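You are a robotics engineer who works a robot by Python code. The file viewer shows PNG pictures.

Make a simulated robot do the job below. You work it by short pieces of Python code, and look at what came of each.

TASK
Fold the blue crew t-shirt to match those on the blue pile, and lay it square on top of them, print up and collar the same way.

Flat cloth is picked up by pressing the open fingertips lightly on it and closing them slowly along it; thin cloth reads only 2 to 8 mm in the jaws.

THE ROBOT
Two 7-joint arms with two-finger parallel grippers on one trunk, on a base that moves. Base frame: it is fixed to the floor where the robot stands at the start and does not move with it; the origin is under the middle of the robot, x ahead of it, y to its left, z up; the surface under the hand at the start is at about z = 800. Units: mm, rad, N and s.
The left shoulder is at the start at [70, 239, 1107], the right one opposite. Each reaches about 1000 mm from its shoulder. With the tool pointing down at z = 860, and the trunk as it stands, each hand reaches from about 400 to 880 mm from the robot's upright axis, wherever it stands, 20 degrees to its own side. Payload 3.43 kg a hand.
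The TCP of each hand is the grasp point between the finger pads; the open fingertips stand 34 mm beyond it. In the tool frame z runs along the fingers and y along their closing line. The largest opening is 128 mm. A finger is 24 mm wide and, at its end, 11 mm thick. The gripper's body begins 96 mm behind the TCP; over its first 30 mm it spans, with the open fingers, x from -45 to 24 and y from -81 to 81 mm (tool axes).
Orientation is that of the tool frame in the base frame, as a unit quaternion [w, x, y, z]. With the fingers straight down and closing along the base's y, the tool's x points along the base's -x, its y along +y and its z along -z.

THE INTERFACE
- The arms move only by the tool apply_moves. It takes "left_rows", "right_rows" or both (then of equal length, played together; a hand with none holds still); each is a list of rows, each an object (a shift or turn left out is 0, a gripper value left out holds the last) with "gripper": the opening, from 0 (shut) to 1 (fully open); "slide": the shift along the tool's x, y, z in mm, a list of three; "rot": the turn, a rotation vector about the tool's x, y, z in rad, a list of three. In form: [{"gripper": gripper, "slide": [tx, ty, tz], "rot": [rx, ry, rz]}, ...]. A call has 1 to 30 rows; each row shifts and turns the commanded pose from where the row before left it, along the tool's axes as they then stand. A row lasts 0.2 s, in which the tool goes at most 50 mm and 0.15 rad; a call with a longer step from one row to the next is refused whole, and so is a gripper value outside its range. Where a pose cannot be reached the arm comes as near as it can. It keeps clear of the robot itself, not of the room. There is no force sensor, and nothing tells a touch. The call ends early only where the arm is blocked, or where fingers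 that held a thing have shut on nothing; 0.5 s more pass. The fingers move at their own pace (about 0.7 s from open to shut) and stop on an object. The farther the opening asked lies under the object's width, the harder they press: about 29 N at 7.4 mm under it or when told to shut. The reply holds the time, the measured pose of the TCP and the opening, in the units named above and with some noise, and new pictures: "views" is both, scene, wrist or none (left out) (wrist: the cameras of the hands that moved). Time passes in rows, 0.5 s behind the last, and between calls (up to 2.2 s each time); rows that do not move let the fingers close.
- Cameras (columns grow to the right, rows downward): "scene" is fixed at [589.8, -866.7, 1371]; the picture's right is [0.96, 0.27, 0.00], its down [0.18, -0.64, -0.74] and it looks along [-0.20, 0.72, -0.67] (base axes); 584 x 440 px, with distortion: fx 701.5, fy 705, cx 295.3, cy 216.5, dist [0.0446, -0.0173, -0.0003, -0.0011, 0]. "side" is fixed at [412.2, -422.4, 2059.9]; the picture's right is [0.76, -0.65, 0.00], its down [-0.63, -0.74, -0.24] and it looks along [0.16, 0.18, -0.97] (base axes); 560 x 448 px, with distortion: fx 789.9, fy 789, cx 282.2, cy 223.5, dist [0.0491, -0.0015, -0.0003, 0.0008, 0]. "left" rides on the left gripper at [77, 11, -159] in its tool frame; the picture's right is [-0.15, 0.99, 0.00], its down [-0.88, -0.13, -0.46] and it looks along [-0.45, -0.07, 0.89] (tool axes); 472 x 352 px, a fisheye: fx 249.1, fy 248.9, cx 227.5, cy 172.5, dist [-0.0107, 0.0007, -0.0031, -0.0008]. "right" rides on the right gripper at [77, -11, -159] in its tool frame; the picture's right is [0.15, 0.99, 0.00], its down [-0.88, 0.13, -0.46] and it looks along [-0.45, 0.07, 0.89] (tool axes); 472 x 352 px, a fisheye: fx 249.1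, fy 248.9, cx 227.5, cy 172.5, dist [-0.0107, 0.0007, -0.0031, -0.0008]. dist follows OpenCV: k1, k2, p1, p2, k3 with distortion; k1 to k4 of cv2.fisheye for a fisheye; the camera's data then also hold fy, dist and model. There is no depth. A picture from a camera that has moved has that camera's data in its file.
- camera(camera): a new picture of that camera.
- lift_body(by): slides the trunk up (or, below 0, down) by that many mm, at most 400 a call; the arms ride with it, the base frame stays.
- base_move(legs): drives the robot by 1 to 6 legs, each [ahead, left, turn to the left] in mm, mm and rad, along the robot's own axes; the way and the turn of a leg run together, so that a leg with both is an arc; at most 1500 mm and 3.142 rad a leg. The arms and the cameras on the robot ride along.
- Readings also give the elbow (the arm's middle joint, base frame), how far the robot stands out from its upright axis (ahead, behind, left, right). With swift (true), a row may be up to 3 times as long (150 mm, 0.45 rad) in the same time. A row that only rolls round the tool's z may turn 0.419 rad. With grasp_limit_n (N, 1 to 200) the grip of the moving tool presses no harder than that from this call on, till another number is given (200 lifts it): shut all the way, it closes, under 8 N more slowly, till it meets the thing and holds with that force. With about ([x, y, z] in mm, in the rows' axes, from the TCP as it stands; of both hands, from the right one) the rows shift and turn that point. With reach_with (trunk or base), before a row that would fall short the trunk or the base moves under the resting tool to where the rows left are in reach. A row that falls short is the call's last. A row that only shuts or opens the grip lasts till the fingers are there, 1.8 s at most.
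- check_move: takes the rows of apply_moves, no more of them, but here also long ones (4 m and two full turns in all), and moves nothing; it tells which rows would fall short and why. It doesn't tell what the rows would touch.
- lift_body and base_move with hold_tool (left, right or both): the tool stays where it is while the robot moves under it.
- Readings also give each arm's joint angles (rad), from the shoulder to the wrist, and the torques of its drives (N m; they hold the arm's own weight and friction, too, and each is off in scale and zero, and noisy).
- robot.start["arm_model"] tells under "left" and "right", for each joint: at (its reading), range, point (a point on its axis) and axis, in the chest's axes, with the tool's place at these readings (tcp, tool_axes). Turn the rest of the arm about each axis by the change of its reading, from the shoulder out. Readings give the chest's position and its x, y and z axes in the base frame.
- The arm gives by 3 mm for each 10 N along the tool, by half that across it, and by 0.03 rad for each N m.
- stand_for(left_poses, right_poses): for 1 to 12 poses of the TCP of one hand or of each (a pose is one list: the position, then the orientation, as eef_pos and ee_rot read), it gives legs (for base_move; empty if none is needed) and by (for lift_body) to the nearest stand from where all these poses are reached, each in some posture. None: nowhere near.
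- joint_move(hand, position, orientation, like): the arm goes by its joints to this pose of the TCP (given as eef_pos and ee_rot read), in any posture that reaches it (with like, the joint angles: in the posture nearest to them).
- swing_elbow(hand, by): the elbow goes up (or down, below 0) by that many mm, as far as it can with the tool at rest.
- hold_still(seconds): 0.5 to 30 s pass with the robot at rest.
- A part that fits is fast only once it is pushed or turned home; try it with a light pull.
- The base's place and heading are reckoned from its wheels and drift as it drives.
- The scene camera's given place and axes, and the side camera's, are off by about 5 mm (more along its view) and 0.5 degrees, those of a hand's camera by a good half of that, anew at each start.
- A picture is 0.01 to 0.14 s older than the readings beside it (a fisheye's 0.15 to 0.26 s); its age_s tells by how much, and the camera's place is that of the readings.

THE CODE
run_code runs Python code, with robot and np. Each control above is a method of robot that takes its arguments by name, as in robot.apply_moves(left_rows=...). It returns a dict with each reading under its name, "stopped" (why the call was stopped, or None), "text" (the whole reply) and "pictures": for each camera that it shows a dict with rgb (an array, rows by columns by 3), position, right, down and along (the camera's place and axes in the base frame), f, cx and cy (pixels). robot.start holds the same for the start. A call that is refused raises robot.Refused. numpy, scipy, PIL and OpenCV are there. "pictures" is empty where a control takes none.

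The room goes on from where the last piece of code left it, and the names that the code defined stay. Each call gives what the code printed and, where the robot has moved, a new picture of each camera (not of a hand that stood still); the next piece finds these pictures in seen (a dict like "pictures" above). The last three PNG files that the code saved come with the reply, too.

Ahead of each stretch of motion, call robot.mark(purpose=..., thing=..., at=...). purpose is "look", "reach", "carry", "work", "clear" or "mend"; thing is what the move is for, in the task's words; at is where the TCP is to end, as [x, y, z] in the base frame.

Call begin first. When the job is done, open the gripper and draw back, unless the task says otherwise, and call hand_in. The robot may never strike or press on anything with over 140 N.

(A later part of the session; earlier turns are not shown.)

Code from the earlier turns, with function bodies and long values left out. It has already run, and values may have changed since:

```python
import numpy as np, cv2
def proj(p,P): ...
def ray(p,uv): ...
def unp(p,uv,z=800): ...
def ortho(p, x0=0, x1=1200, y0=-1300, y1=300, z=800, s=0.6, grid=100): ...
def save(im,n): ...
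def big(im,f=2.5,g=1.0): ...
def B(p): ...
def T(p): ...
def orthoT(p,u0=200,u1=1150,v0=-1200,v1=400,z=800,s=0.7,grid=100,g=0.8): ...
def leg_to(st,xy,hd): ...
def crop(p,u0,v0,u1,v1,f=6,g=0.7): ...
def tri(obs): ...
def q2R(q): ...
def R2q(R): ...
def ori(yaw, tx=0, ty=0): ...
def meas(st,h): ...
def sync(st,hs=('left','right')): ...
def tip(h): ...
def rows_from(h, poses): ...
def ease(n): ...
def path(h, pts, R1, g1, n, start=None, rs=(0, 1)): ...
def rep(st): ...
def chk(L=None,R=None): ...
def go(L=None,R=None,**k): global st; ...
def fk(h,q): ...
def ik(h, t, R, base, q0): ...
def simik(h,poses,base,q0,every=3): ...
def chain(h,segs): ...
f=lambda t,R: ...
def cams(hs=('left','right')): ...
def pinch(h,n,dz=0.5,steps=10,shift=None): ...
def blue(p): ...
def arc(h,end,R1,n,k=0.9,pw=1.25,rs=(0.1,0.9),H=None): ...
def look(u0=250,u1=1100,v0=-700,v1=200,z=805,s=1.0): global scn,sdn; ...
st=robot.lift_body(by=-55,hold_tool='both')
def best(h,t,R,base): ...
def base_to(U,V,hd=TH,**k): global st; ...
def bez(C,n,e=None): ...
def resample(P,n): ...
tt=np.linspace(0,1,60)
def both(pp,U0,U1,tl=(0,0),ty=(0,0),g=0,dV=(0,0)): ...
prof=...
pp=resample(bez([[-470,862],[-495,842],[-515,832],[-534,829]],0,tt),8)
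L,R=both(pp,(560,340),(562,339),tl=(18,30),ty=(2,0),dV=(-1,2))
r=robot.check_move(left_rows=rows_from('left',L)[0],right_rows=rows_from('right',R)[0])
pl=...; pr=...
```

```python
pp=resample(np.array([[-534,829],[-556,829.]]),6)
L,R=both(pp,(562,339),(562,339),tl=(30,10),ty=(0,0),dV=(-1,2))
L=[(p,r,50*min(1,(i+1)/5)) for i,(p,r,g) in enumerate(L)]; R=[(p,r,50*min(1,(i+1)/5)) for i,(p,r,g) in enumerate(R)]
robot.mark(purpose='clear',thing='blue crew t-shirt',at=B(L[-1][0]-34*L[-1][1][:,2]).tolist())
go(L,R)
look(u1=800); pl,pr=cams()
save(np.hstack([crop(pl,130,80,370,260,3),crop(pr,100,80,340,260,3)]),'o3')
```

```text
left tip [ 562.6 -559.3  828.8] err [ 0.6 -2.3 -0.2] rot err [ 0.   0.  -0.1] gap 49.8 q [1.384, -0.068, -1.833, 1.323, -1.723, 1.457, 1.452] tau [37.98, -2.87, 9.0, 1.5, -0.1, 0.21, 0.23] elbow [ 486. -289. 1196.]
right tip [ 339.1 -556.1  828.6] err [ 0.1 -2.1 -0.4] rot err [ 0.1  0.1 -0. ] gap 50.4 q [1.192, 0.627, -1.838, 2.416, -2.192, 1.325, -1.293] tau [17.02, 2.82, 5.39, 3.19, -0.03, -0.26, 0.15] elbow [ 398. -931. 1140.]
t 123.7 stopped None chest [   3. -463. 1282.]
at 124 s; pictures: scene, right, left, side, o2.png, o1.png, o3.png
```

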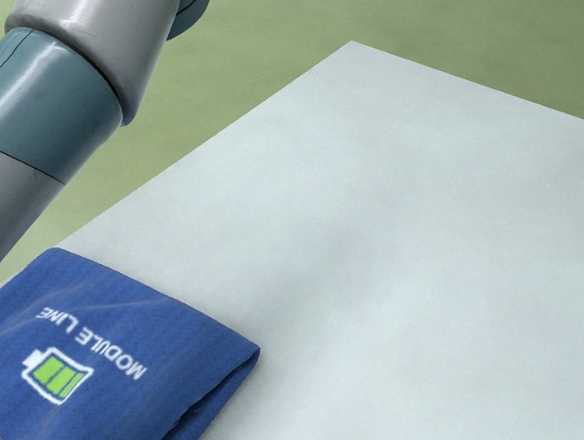

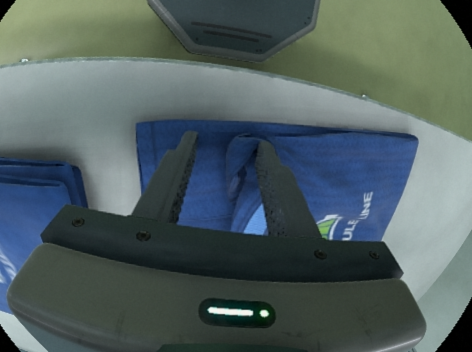

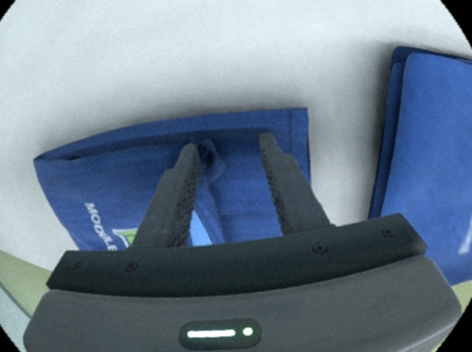

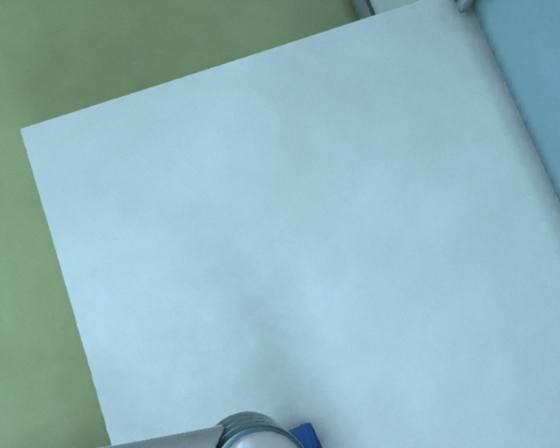

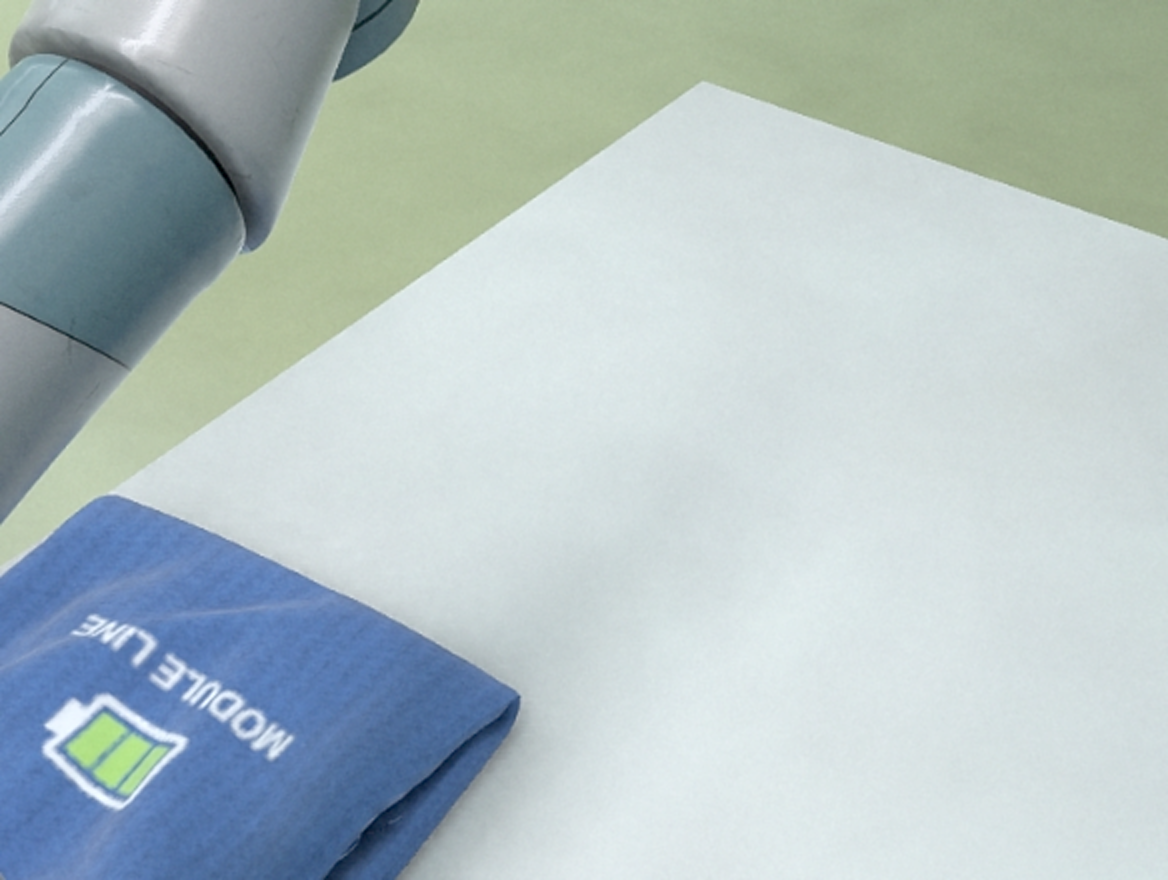

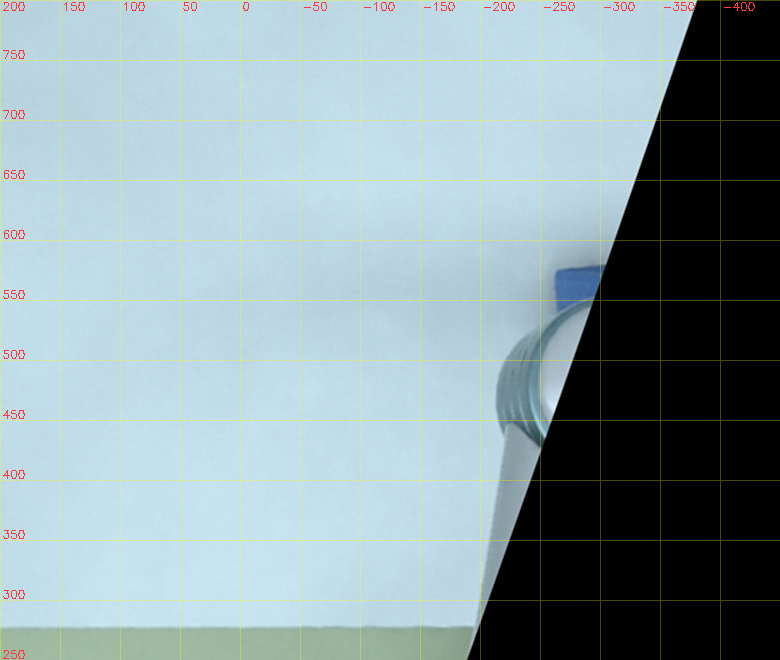

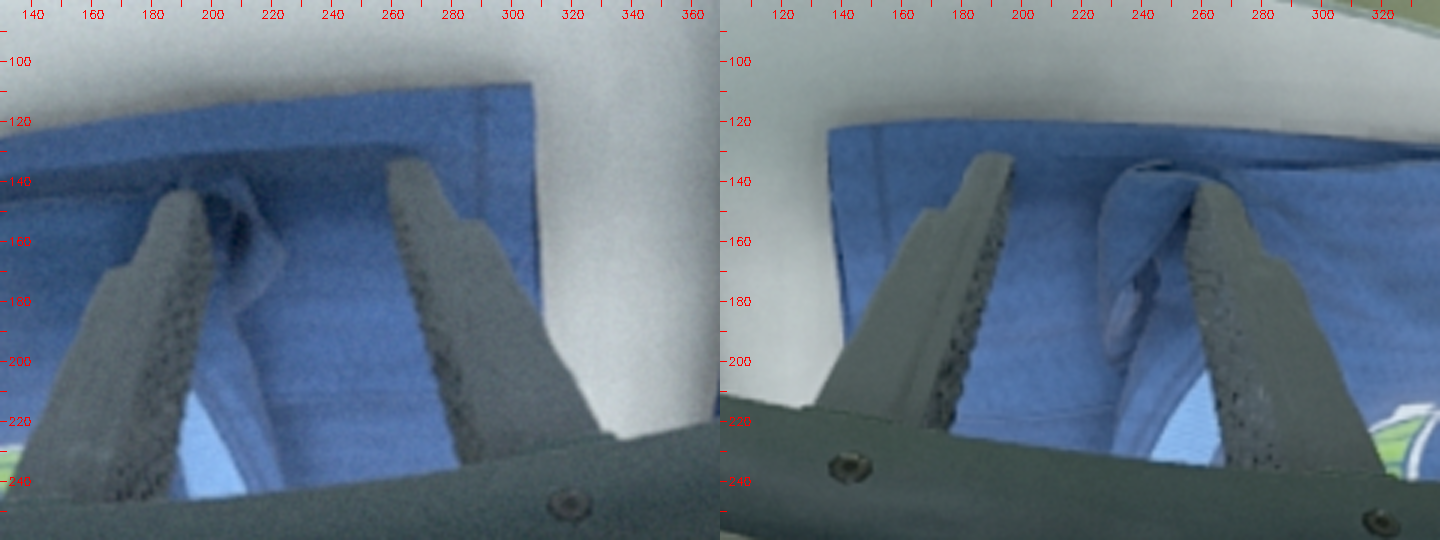

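```python
pA=(pl,pr)
tL=tip('left').copy(); tR=tip('right').copy()
L=path('left',[tL+[0,-3,45],[545,-510,880],[538,-468,868]],ori(270),14,10); R=path('right',[tR+[0,-3,45],[360,-510,880],[366,-468,868]],ori(90),14,10)
L=[(p,r,50 if i<4 else g) for i,(p,r,g) in enumerate(L)]; R=[(p,r,50 if i<4 else g) for i,(p,r,g) in enumerate(R)]
r=robot.check_move(left_rows=rows_from('left',L)[0],right_rows=rows_from('right',R)[0]); print(r['text'])
if 'every row' in r['text']:
    robot.mark(purpose='work',thing='blue crew t-shirt',at=B(L[-1][0]-34*L[-1][1][:,2]).tolist())
    go(L,R)
    pl,pr=cams(); scn=robot.camera(camera='scene')['pictures']['scene']
    save(np.hstack([crop(pl,110,70,370,260,3),crop(pr,90,70,350,260,3)]),'o3')
    save(np.hstack([orthoT(pl,u0=280,u1=630,v0=-660,v1=-360,s=2.2,z=825,grid=20),orthoT(pr,u0=280,u1=630,v0=-660,v1=-360,s=2.2,z=825,grid=20)]),'o1')
    save(np.hstack([orthoT(pA[0],u0=280,u1=630,v0=-660,v1=-360,s=2.2,z=825,grid=20),orthoT(pA[1],u0=280,u1=630,v0=-660,v1=-360,s=2.2,z=825,grid=20)]),'o2')
    print([T(p['position']).round(0) for p in (pl,pr)+pA])
```

```text
every row is in reach
left tip [ 537.9 -469.5  867.7] err [-0.1 -1.5 -0.3] rot err [0.2 0.2 0. ] gap 14.3 q [1.438, 0.271, -1.785, 1.756, -1.751, 1.354, 1.534] tau [38.48, -1.2, 10.47, 1.95, 0.24, 0.09, 0.25] elbow [ 488. -144. 1219.]
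right tip [ 366.4 -469.8  867.9] err [ 0.4 -1.8 -0.1] rot err [0.3 0.1 0. ] gap 14.8 q [1.304, 0.272, -1.758, 2.236, -1.941, 1.529, -1.159] tau [18.93, -0.29, 7.33, 2.25, 0.01, 0.02, 0.14] elbow [ 468. -791. 1164.]
t 126.3 stopped None chest [   3. -461. 1282.]
[array([ 615., -482., 1061.]), array([ 289., -482., 1061.]), array([ 639., -605., 1017.]), array([ 262., -601., 1017.])]
at 126 s; pictures: scene, right, left, side, o3.png, o1.png, o2.png
```

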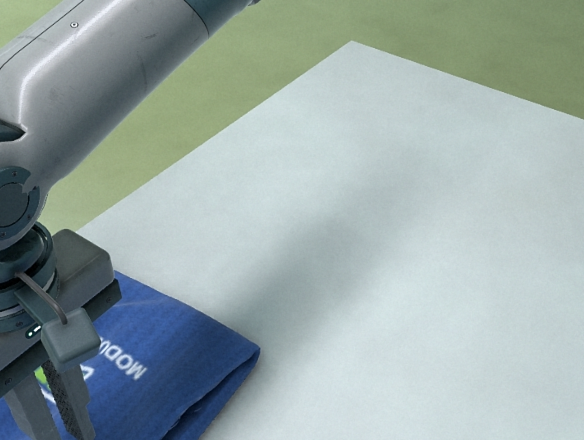

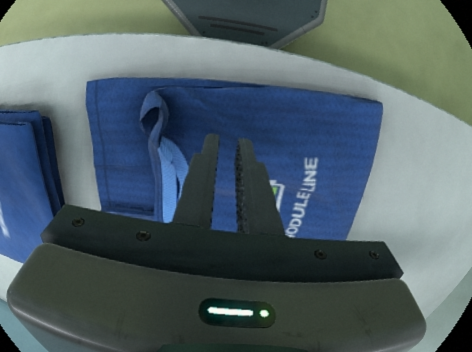

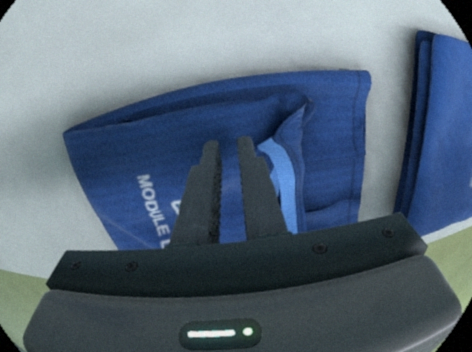

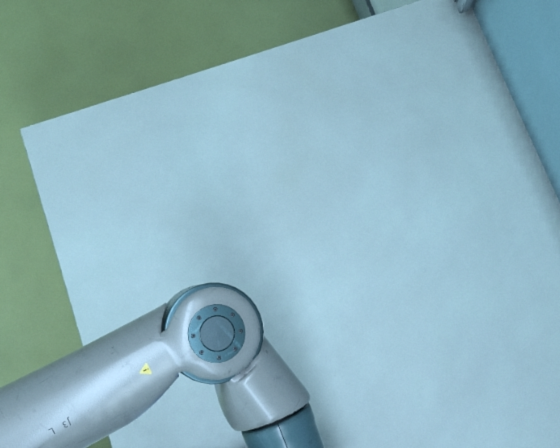

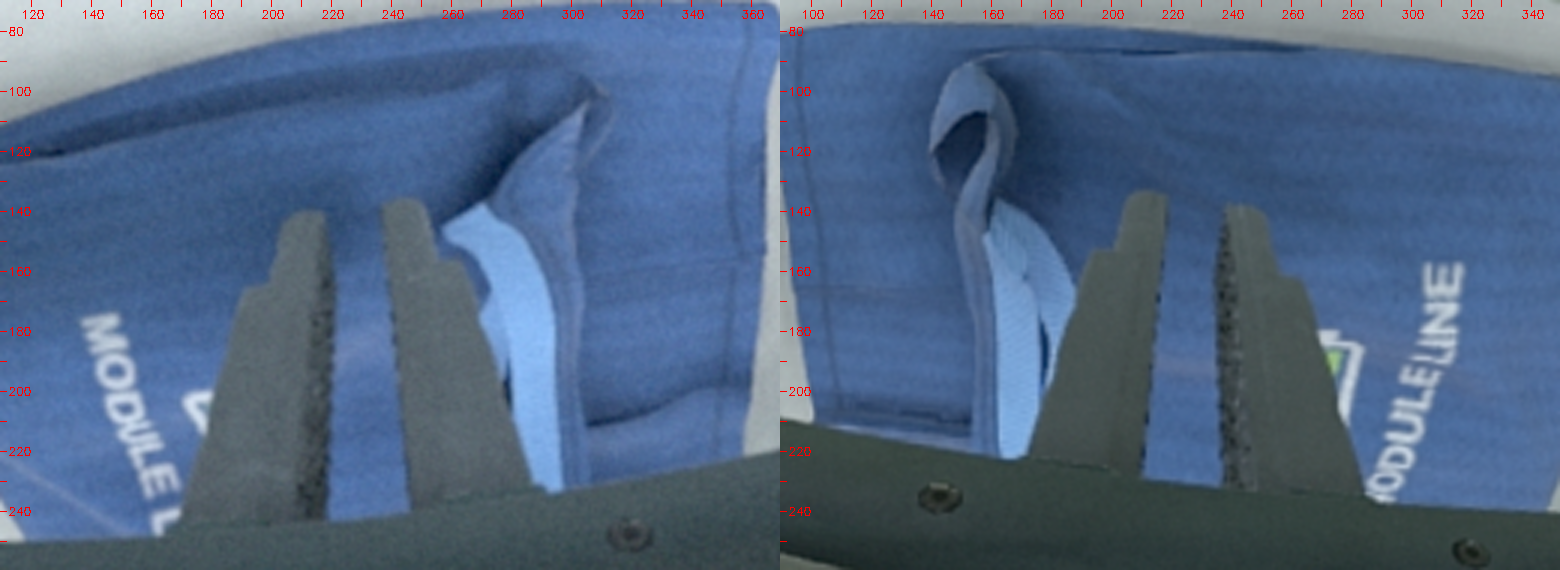

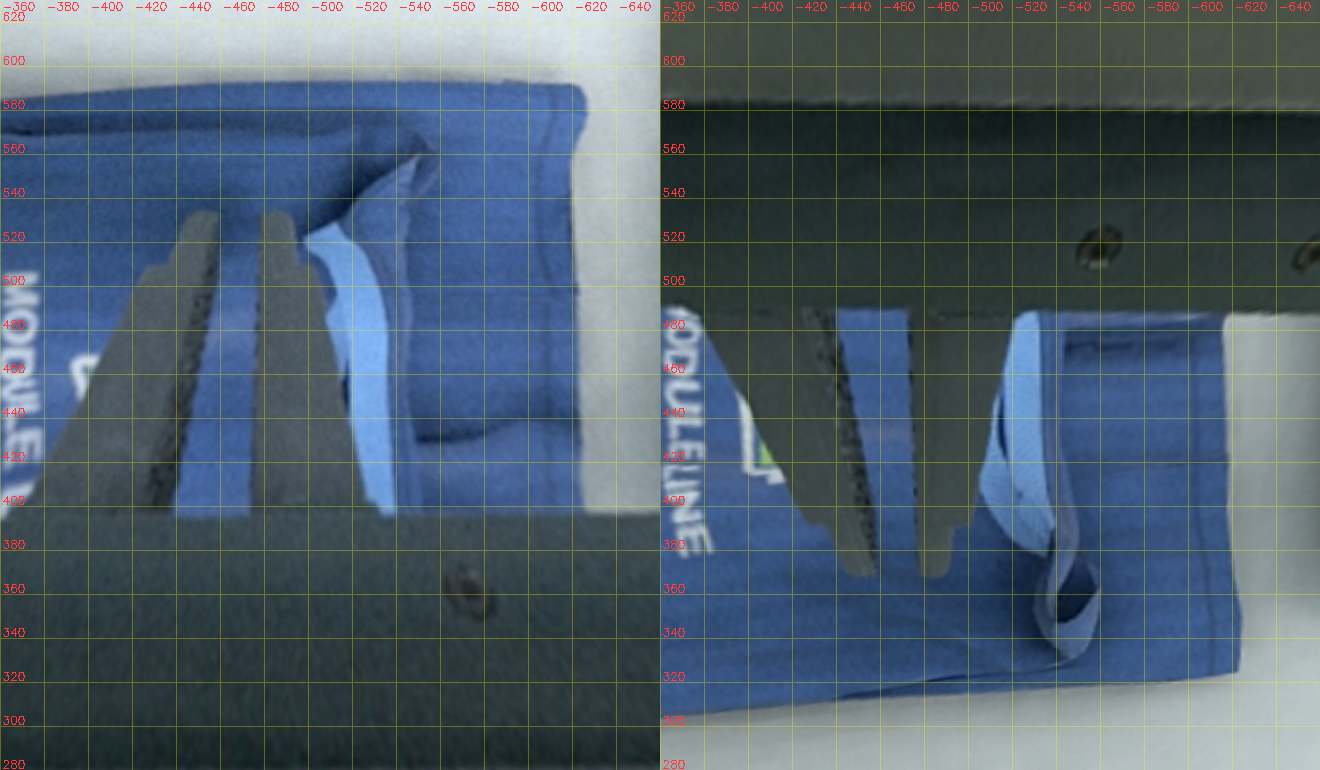

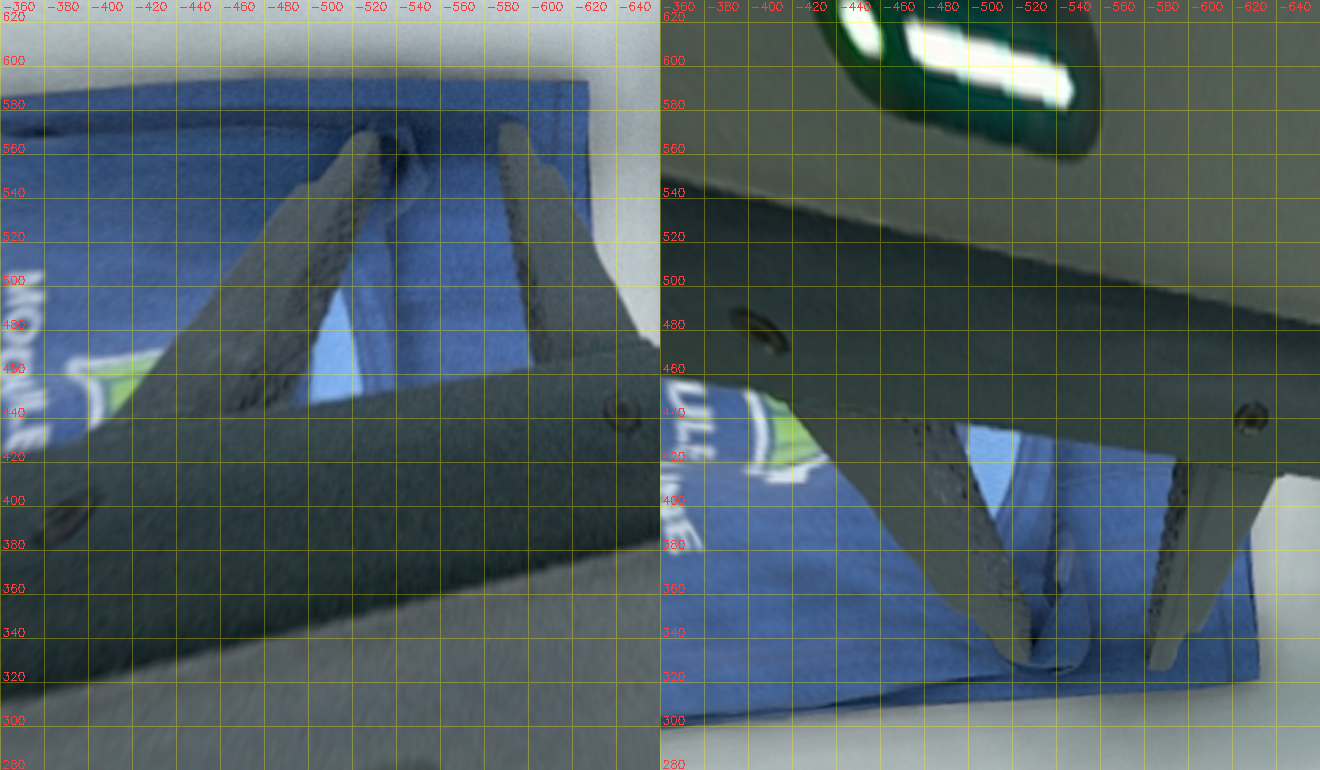

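```python
L=path('left',[[536,-470,832],[536,-480,831],[536,-540,831],[536,-596,825]],ori(270),14,14); R=path('right',[[370,-470,832],[370,-480,831],[370,-540,831],[370,-596,825]],ori(90),14,14)
r=robot.check_move(left_rows=rows_from('left',L)[0],right_rows=rows_from('right',R)[0]); print(r['text'])
if 'every row' in r['text']:
    robot.mark(purpose='work',thing='blue crew t-shirt',at=B(L[-1][0]-34*L[-1][1][:,2]).tolist())
    go(L,R)
    pl,pr=cams(); scn=robot.camera(camera='scene')['pictures']['scene']
    save(np.hstack([crop(pl,90,50,350,260,3),crop(pr,110,50,370,260,3)]),'o3')
    save(np.hstack([orthoT(pl,u0=280,u1=630,v0=-700,v1=-400,s=2.2,z=815,grid=20),orthoT(pr,u0=280,u1=630,v0=-700,v1=-400,s=2.2,z=815,grid=20)]),'o1')
```

```text
every row is in reach
left tip [ 536.8 -598.2  824.1] err [ 0.8 -2.2 -0.9] rot err [0.  0.  0.2] gap 14.3 q [1.344, -0.028, -1.78, 1.436, -1.78, 1.344, 1.527] tau [37.51, -3.9, 9.98, 3.53, 0.02, 0.07, 0.37] elbow [ 485. -272. 1179.]
right tip [ 370.5 -597.8  824.7] err [ 0.5 -1.8 -0.3] rot err [0.1 0.1 0. ] gap 14.8 q [1.276, 0.607, -1.876, 2.337, -2.082, 1.415, -1.347] tau [17.79, 2.71, 6.09, 3.06, 0.11, 0.09, 0.11] elbow [ 412. -925. 1165.]
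t 129.9 stopped None chest [   3. -463. 1282.]
at 130 s; pictures: scene, right, left, side, o3.png, o1.png
```

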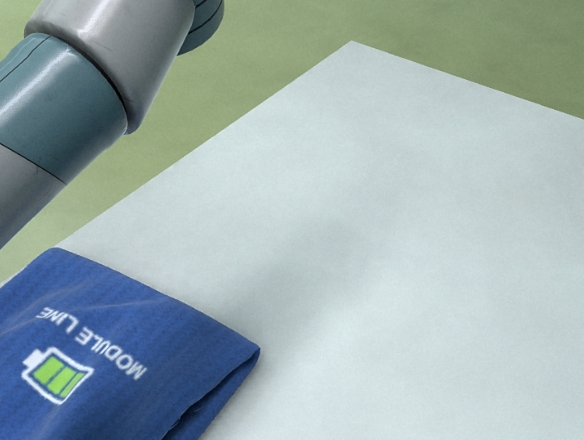

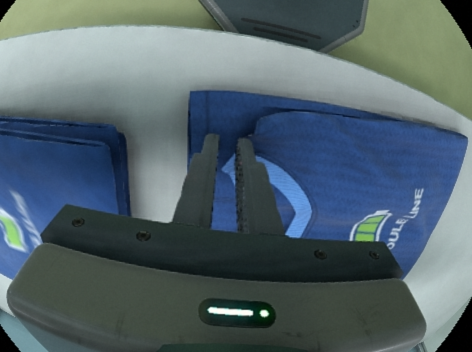

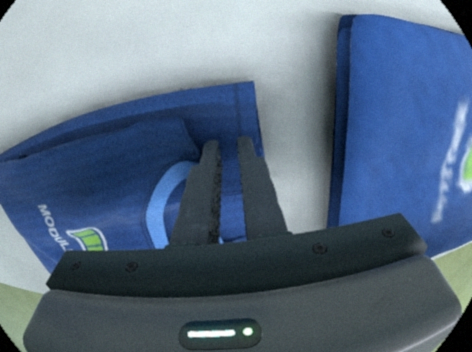

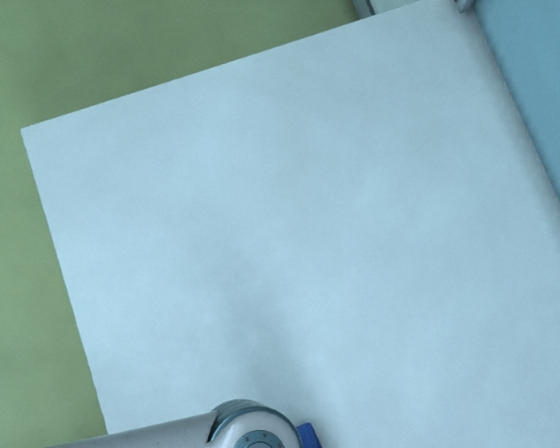

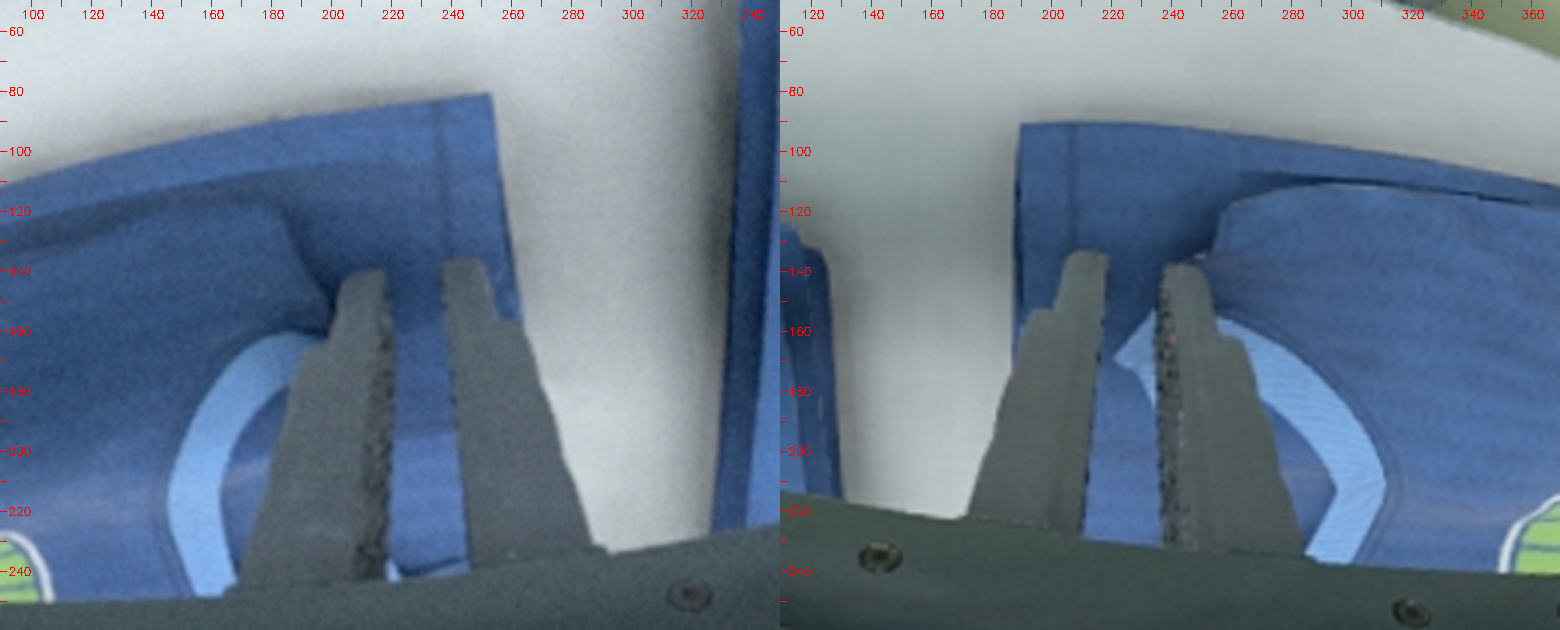

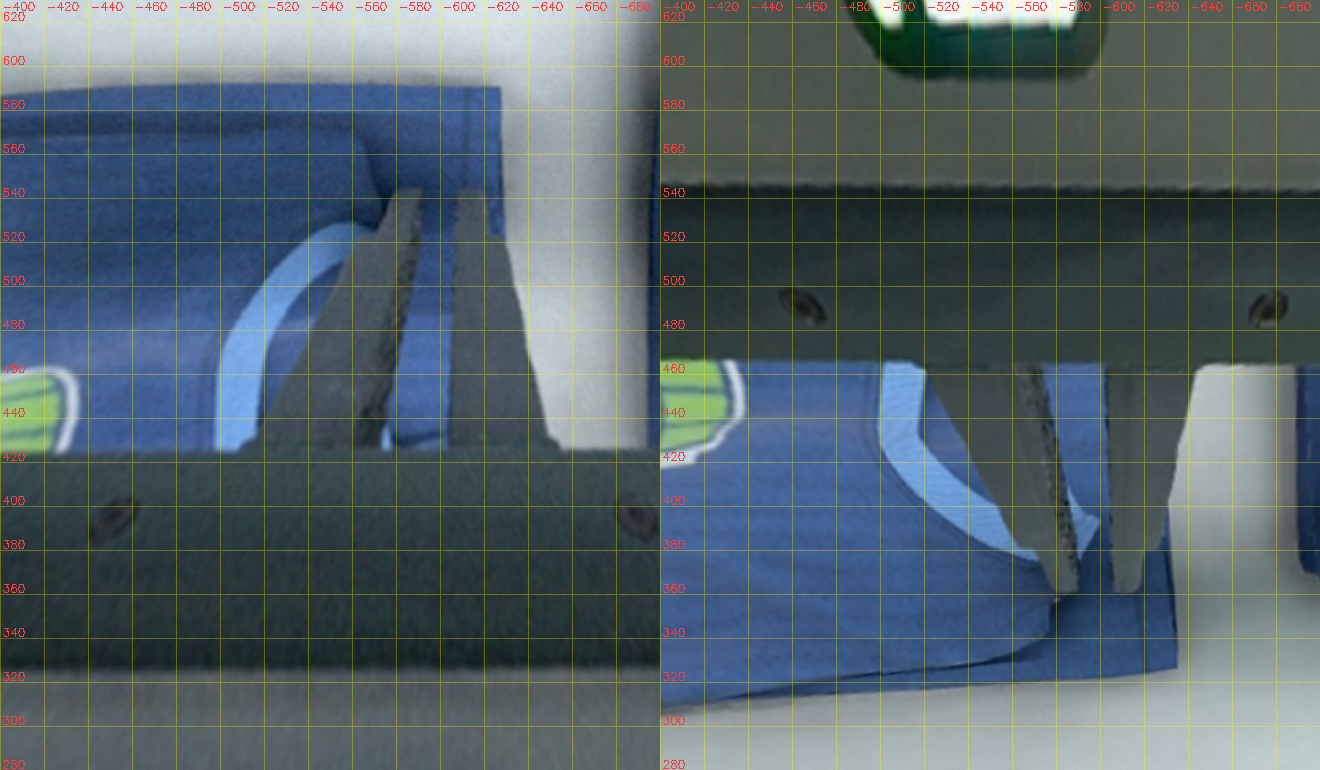

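```python
sync(st)
tL=tip('left').copy(); tR=tip('right').copy()
L=path('left',[tL+[0,0,25],[556,-557,850],[556,-557,813.5]],ori(272),44,9); R=path('right',[tR+[0,0,25],[354,-566,850],[354,-566,813.5]],ori(92),44,9)
robot.mark(purpose='mend',thing='blue crew t-shirt',at=B(L[-1][0]-34*L[-1][1][:,2]).tolist())
go(L,R)
pl,pr=cams()
save(np.hstack([crop(pl,130,80,330,240,3.8),crop(pr,130,80,330,240,3.8)]),'o3')
```

```text
left tip [ 555.7 -557.3  813.9] err [-0.3 -0.3  0.4] rot err [ 0.2  0.2 -0.3] gap 42.3 q [1.347, 0.051, -1.799, 1.456, -1.775, 1.314, 1.503] tau [38.55, -3.26, 9.72, 2.63, -0.1, 0.03, 0.42] elbow [ 488. -238. 1179.]
right tip [ 354.1 -566.   812.8] err [ 0.1 -0.  -0.7] rot err [ 0.2 -0.1  0.3] gap 42.0 q [1.234, 0.515, -1.885, 2.33, -2.124, 1.443, -1.295] tau [18.07, 3.0, 5.51, 3.2, 0.14, 0.0, 0.09] elbow [ 425. -890. 1144.]
t 132.4 stopped None chest [   3. -462. 1282.]
at 132 s; pictures: scene, right, left, side, o3.png
```

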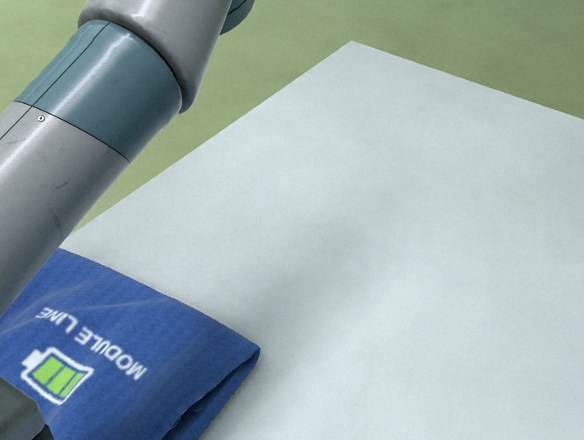

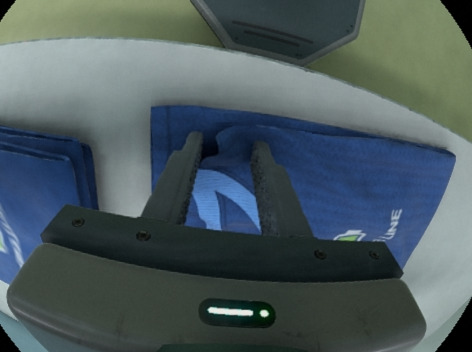

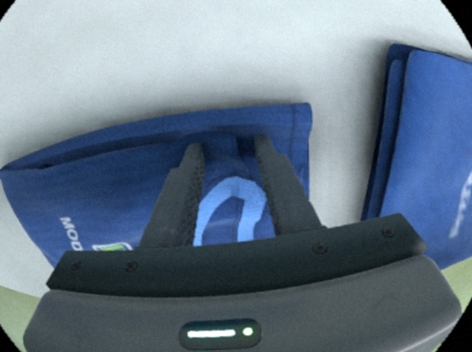

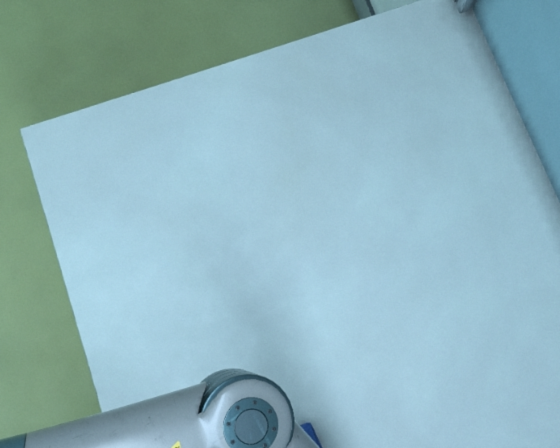

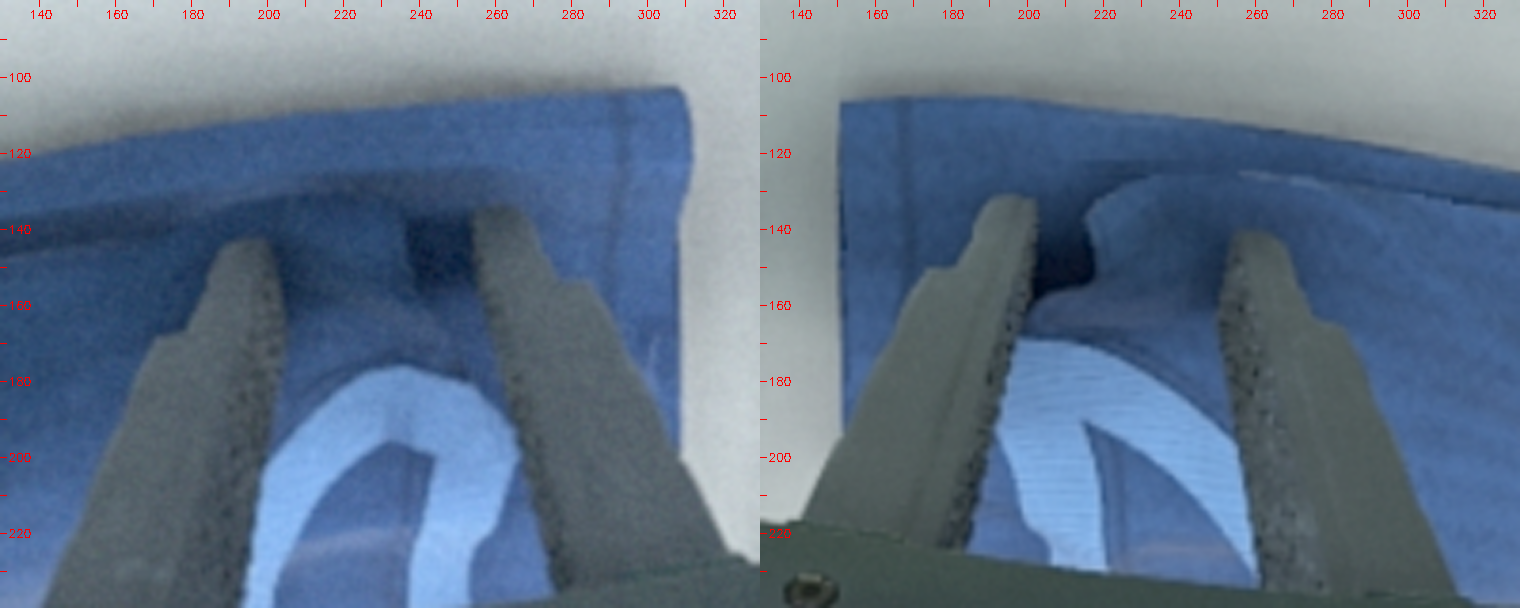

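```python
robot.mark(purpose='mend',thing='blue crew t-shirt',at=B([555,-540,846]).tolist())
go(pinch('left',(-0.035,1),dz=-1.5,steps=8,shift=17),pinch('right',(-0.035,1),dz=-1.0,steps=8,shift=17))
pl,pr=cams(); a=np.hstack([crop(pl,130,80,330,220,3.8),crop(pr,130,80,330,220,3.8)])
if st['left_finger_gap']>2 and st['right_finger_gap']>2:
    L=path('left',[tip('left')+[-1,10,30],tip('left')+[-3,55,70]],ori(272),0,6); R=path('right',[tip('right')+[-1,10,30],tip('right')+[-3,55,70]],ori(92),0,6)
    go(L,R)
    pl,pr=cams(); a=np.vstack([a,np.hstack([crop(pl,130,60,330,220,3.8),crop(pr,130,60,330,220,3.8)])])
    save(np.hstack([orthoT(pl,u0=280,u1=630,v0=-700,v1=-400,s=2.2,z=810,grid=20),orthoT(pr,u0=280,u1=630,v0=-700,v1=-400,s=2.2,z=810,grid=20)]),'o1')
save(a,'o3')
```

```text
left tip [ 554.8 -540.1  812.5] err [-0.6 -0.1  0.5] rot err [ 0.1  0.  -0.3] gap 5.0 q [1.349, 0.093, -1.803, 1.501, -1.785, 1.309, 1.506] tau [38.32, -2.64, 10.16, 1.94, 0.09, 0.28, 0.25] elbow [ 489. -220. 1179.]
right tip [ 353.4 -549.3  812.7] err [-0.  -0.3  0.2] rot err [ 0.  -0.2  0.3] gap 5.6 q [1.241, 0.464, -1.887, 2.313, -2.112, 1.45, -1.264] tau [17.65, 1.35, 5.65, 2.93, 0.05, -0.24, 0.08] elbow [ 434. -870. 1142.]
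t 134.6 stopped None chest [   3. -462. 1280.]
left tip [ 552.5 -484.8  882.5] err [0.1 0.2 0.5] rot err [-0.   0.1 -0.3] gap 3.1 q [1.45, 0.237, -1.752, 1.698, -1.719, 1.379, 1.529] tau [38.99, -1.05, 10.63, 2.66, 0.1, 0.05, 0.38] elbow [ 491. -158. 1224.]
right tip [ 350.1 -493.4  882.2] err [-0.3  0.6 -0.3] rot err [ 0.  -0.1  0.1] gap 3.4 q [1.332, 0.312, -1.765, 2.33, -1.925, 1.541, -1.147] tau [19.42, 0.42, 6.99, 1.61, 0.1, 0.09, 0.12] elbow [ 467. -808. 1176.]
t 136.4 stopped None chest [   3. -461. 1280.]
at 137 s; pictures: scene, right, left, side, o1.png, o3.png
```

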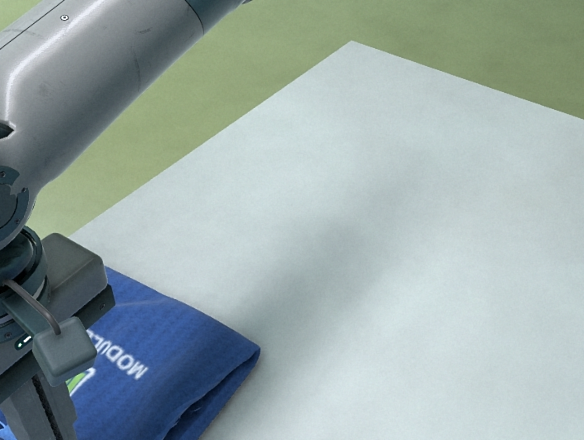

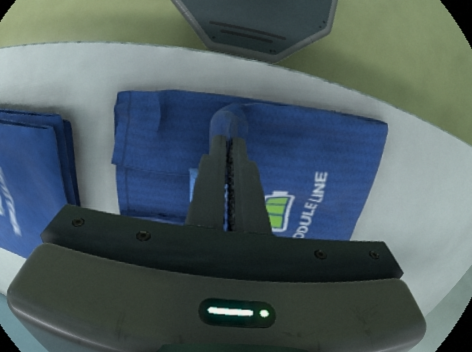

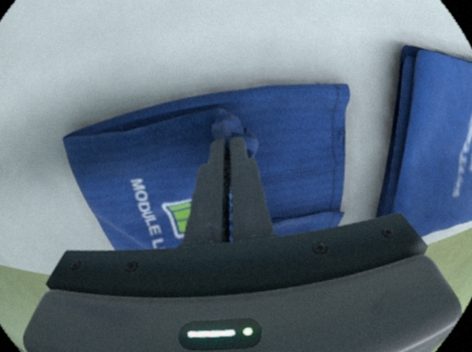

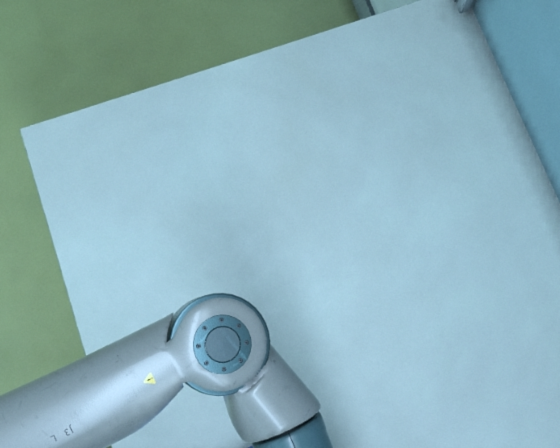

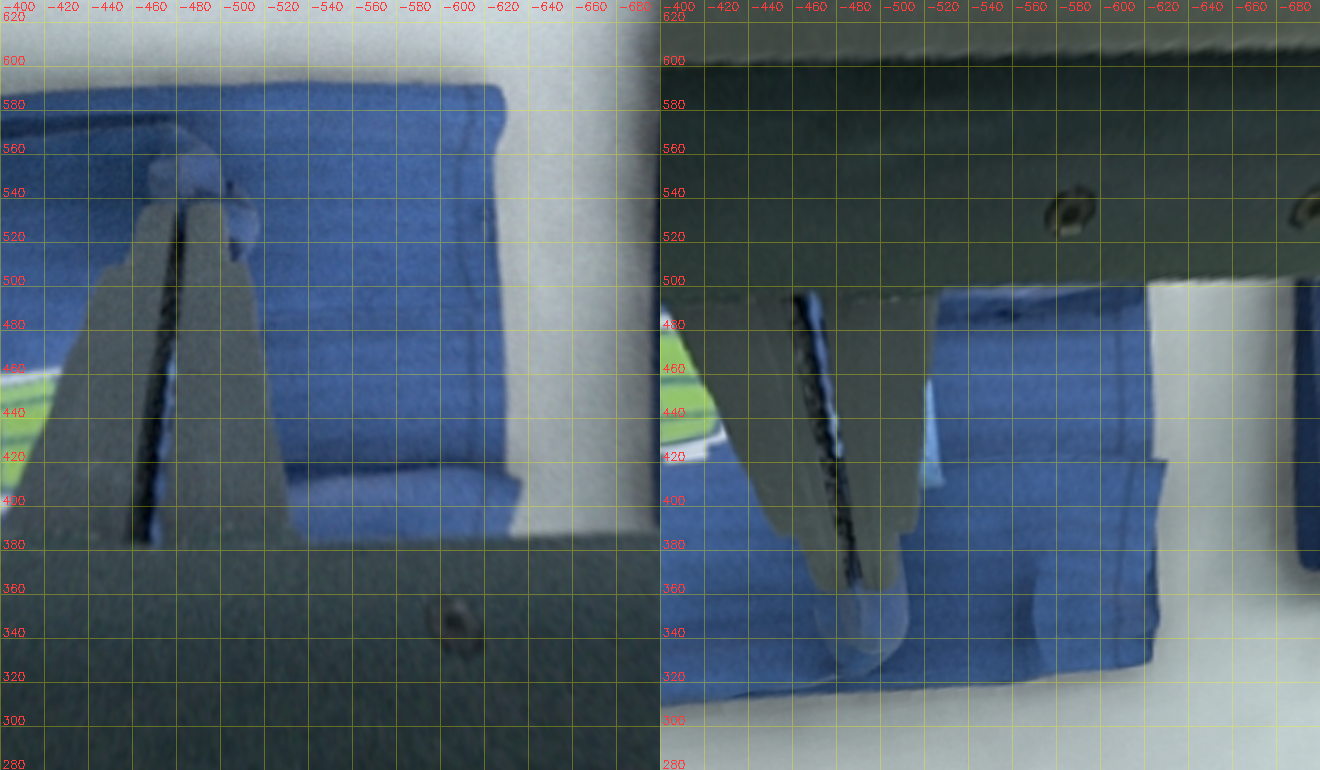

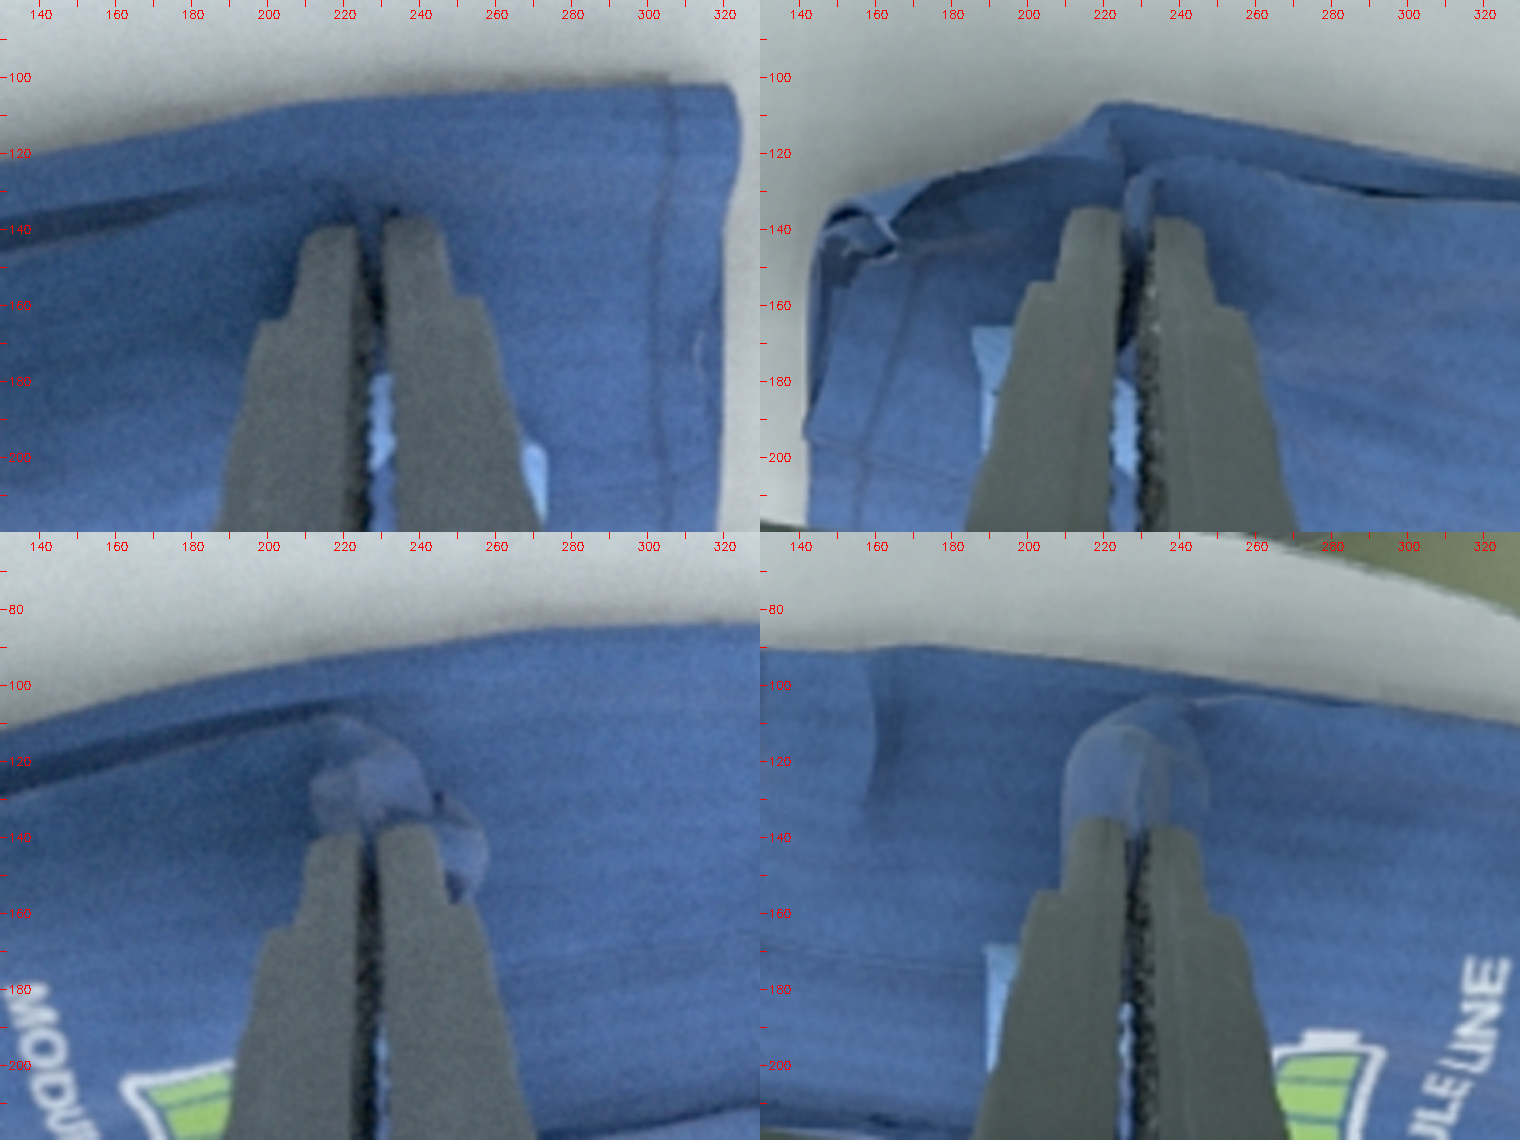

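```python
tL=tip('left').copy(); tR=tip('right').copy()
L=path('left',[tL+[-4,70,95],[544,-330,1070],[543,-305,1122]],ori(272,0,-8),0,16); R=path('right',[tR+[-4,70,95],[342,-338,1070],[340,-313,1122]],ori(92,0,8),0,16)
r=robot.check_move(left_rows=rows_from('left',L)[0],right_rows=rows_from('right',R)[0]); print(r['text'])
if 'every row' in r['text']:
    robot.mark(purpose='mend',thing='blue crew t-shirt',at=B(L[-1][0]-34*L[-1][1][:,2]).tolist())
    go(L,R)
    look(u1=800); pl,pr=cams()
    save(np.hstack([orthoT(pl,u0=280,u1=680,v0=-700,v1=-200,s=1.3,z=808,grid=50),orthoT(pr,u0=280,u1=680,v0=-700,v1=-200,s=1.3,z=808,grid=50)]),'o1')
    save(np.hstack([crop(pl,150,30,310,200,4),crop(pr,150,70,310,240,4)]),'o3')
```

```text
every row is in reach
left tip [ 543.  -306.1 1122.4] err [ 0.  -1.1  0.4] rot err [-0.3  0.1 -0.3] gap 3.1 q [1.766, 0.63, -1.545, 1.833, -1.25, 1.703, 1.272] tau [35.69, -1.86, 10.35, -0.4, 0.03, -0.1, 0.44] elbow [ 432.   -1. 1355.]
right tip [ 338.7 -313.2 1121.2] err [-1.3 -0.2 -0.8] rot err [-0.1  0.   0.1] gap 3.4 q [1.651, -0.12, -1.339, 1.892, -1.297, 1.7, -1.138] tau [19.93, 2.01, 8.43, -1.94, 0.32, -0.1, 0.13] elbow [ 485. -624. 1324.]
t 141.0 stopped None chest [   3. -459. 1282.]
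at 142 s; pictures: scene, right, left, side, o2.png, o1.png, o3.png
```

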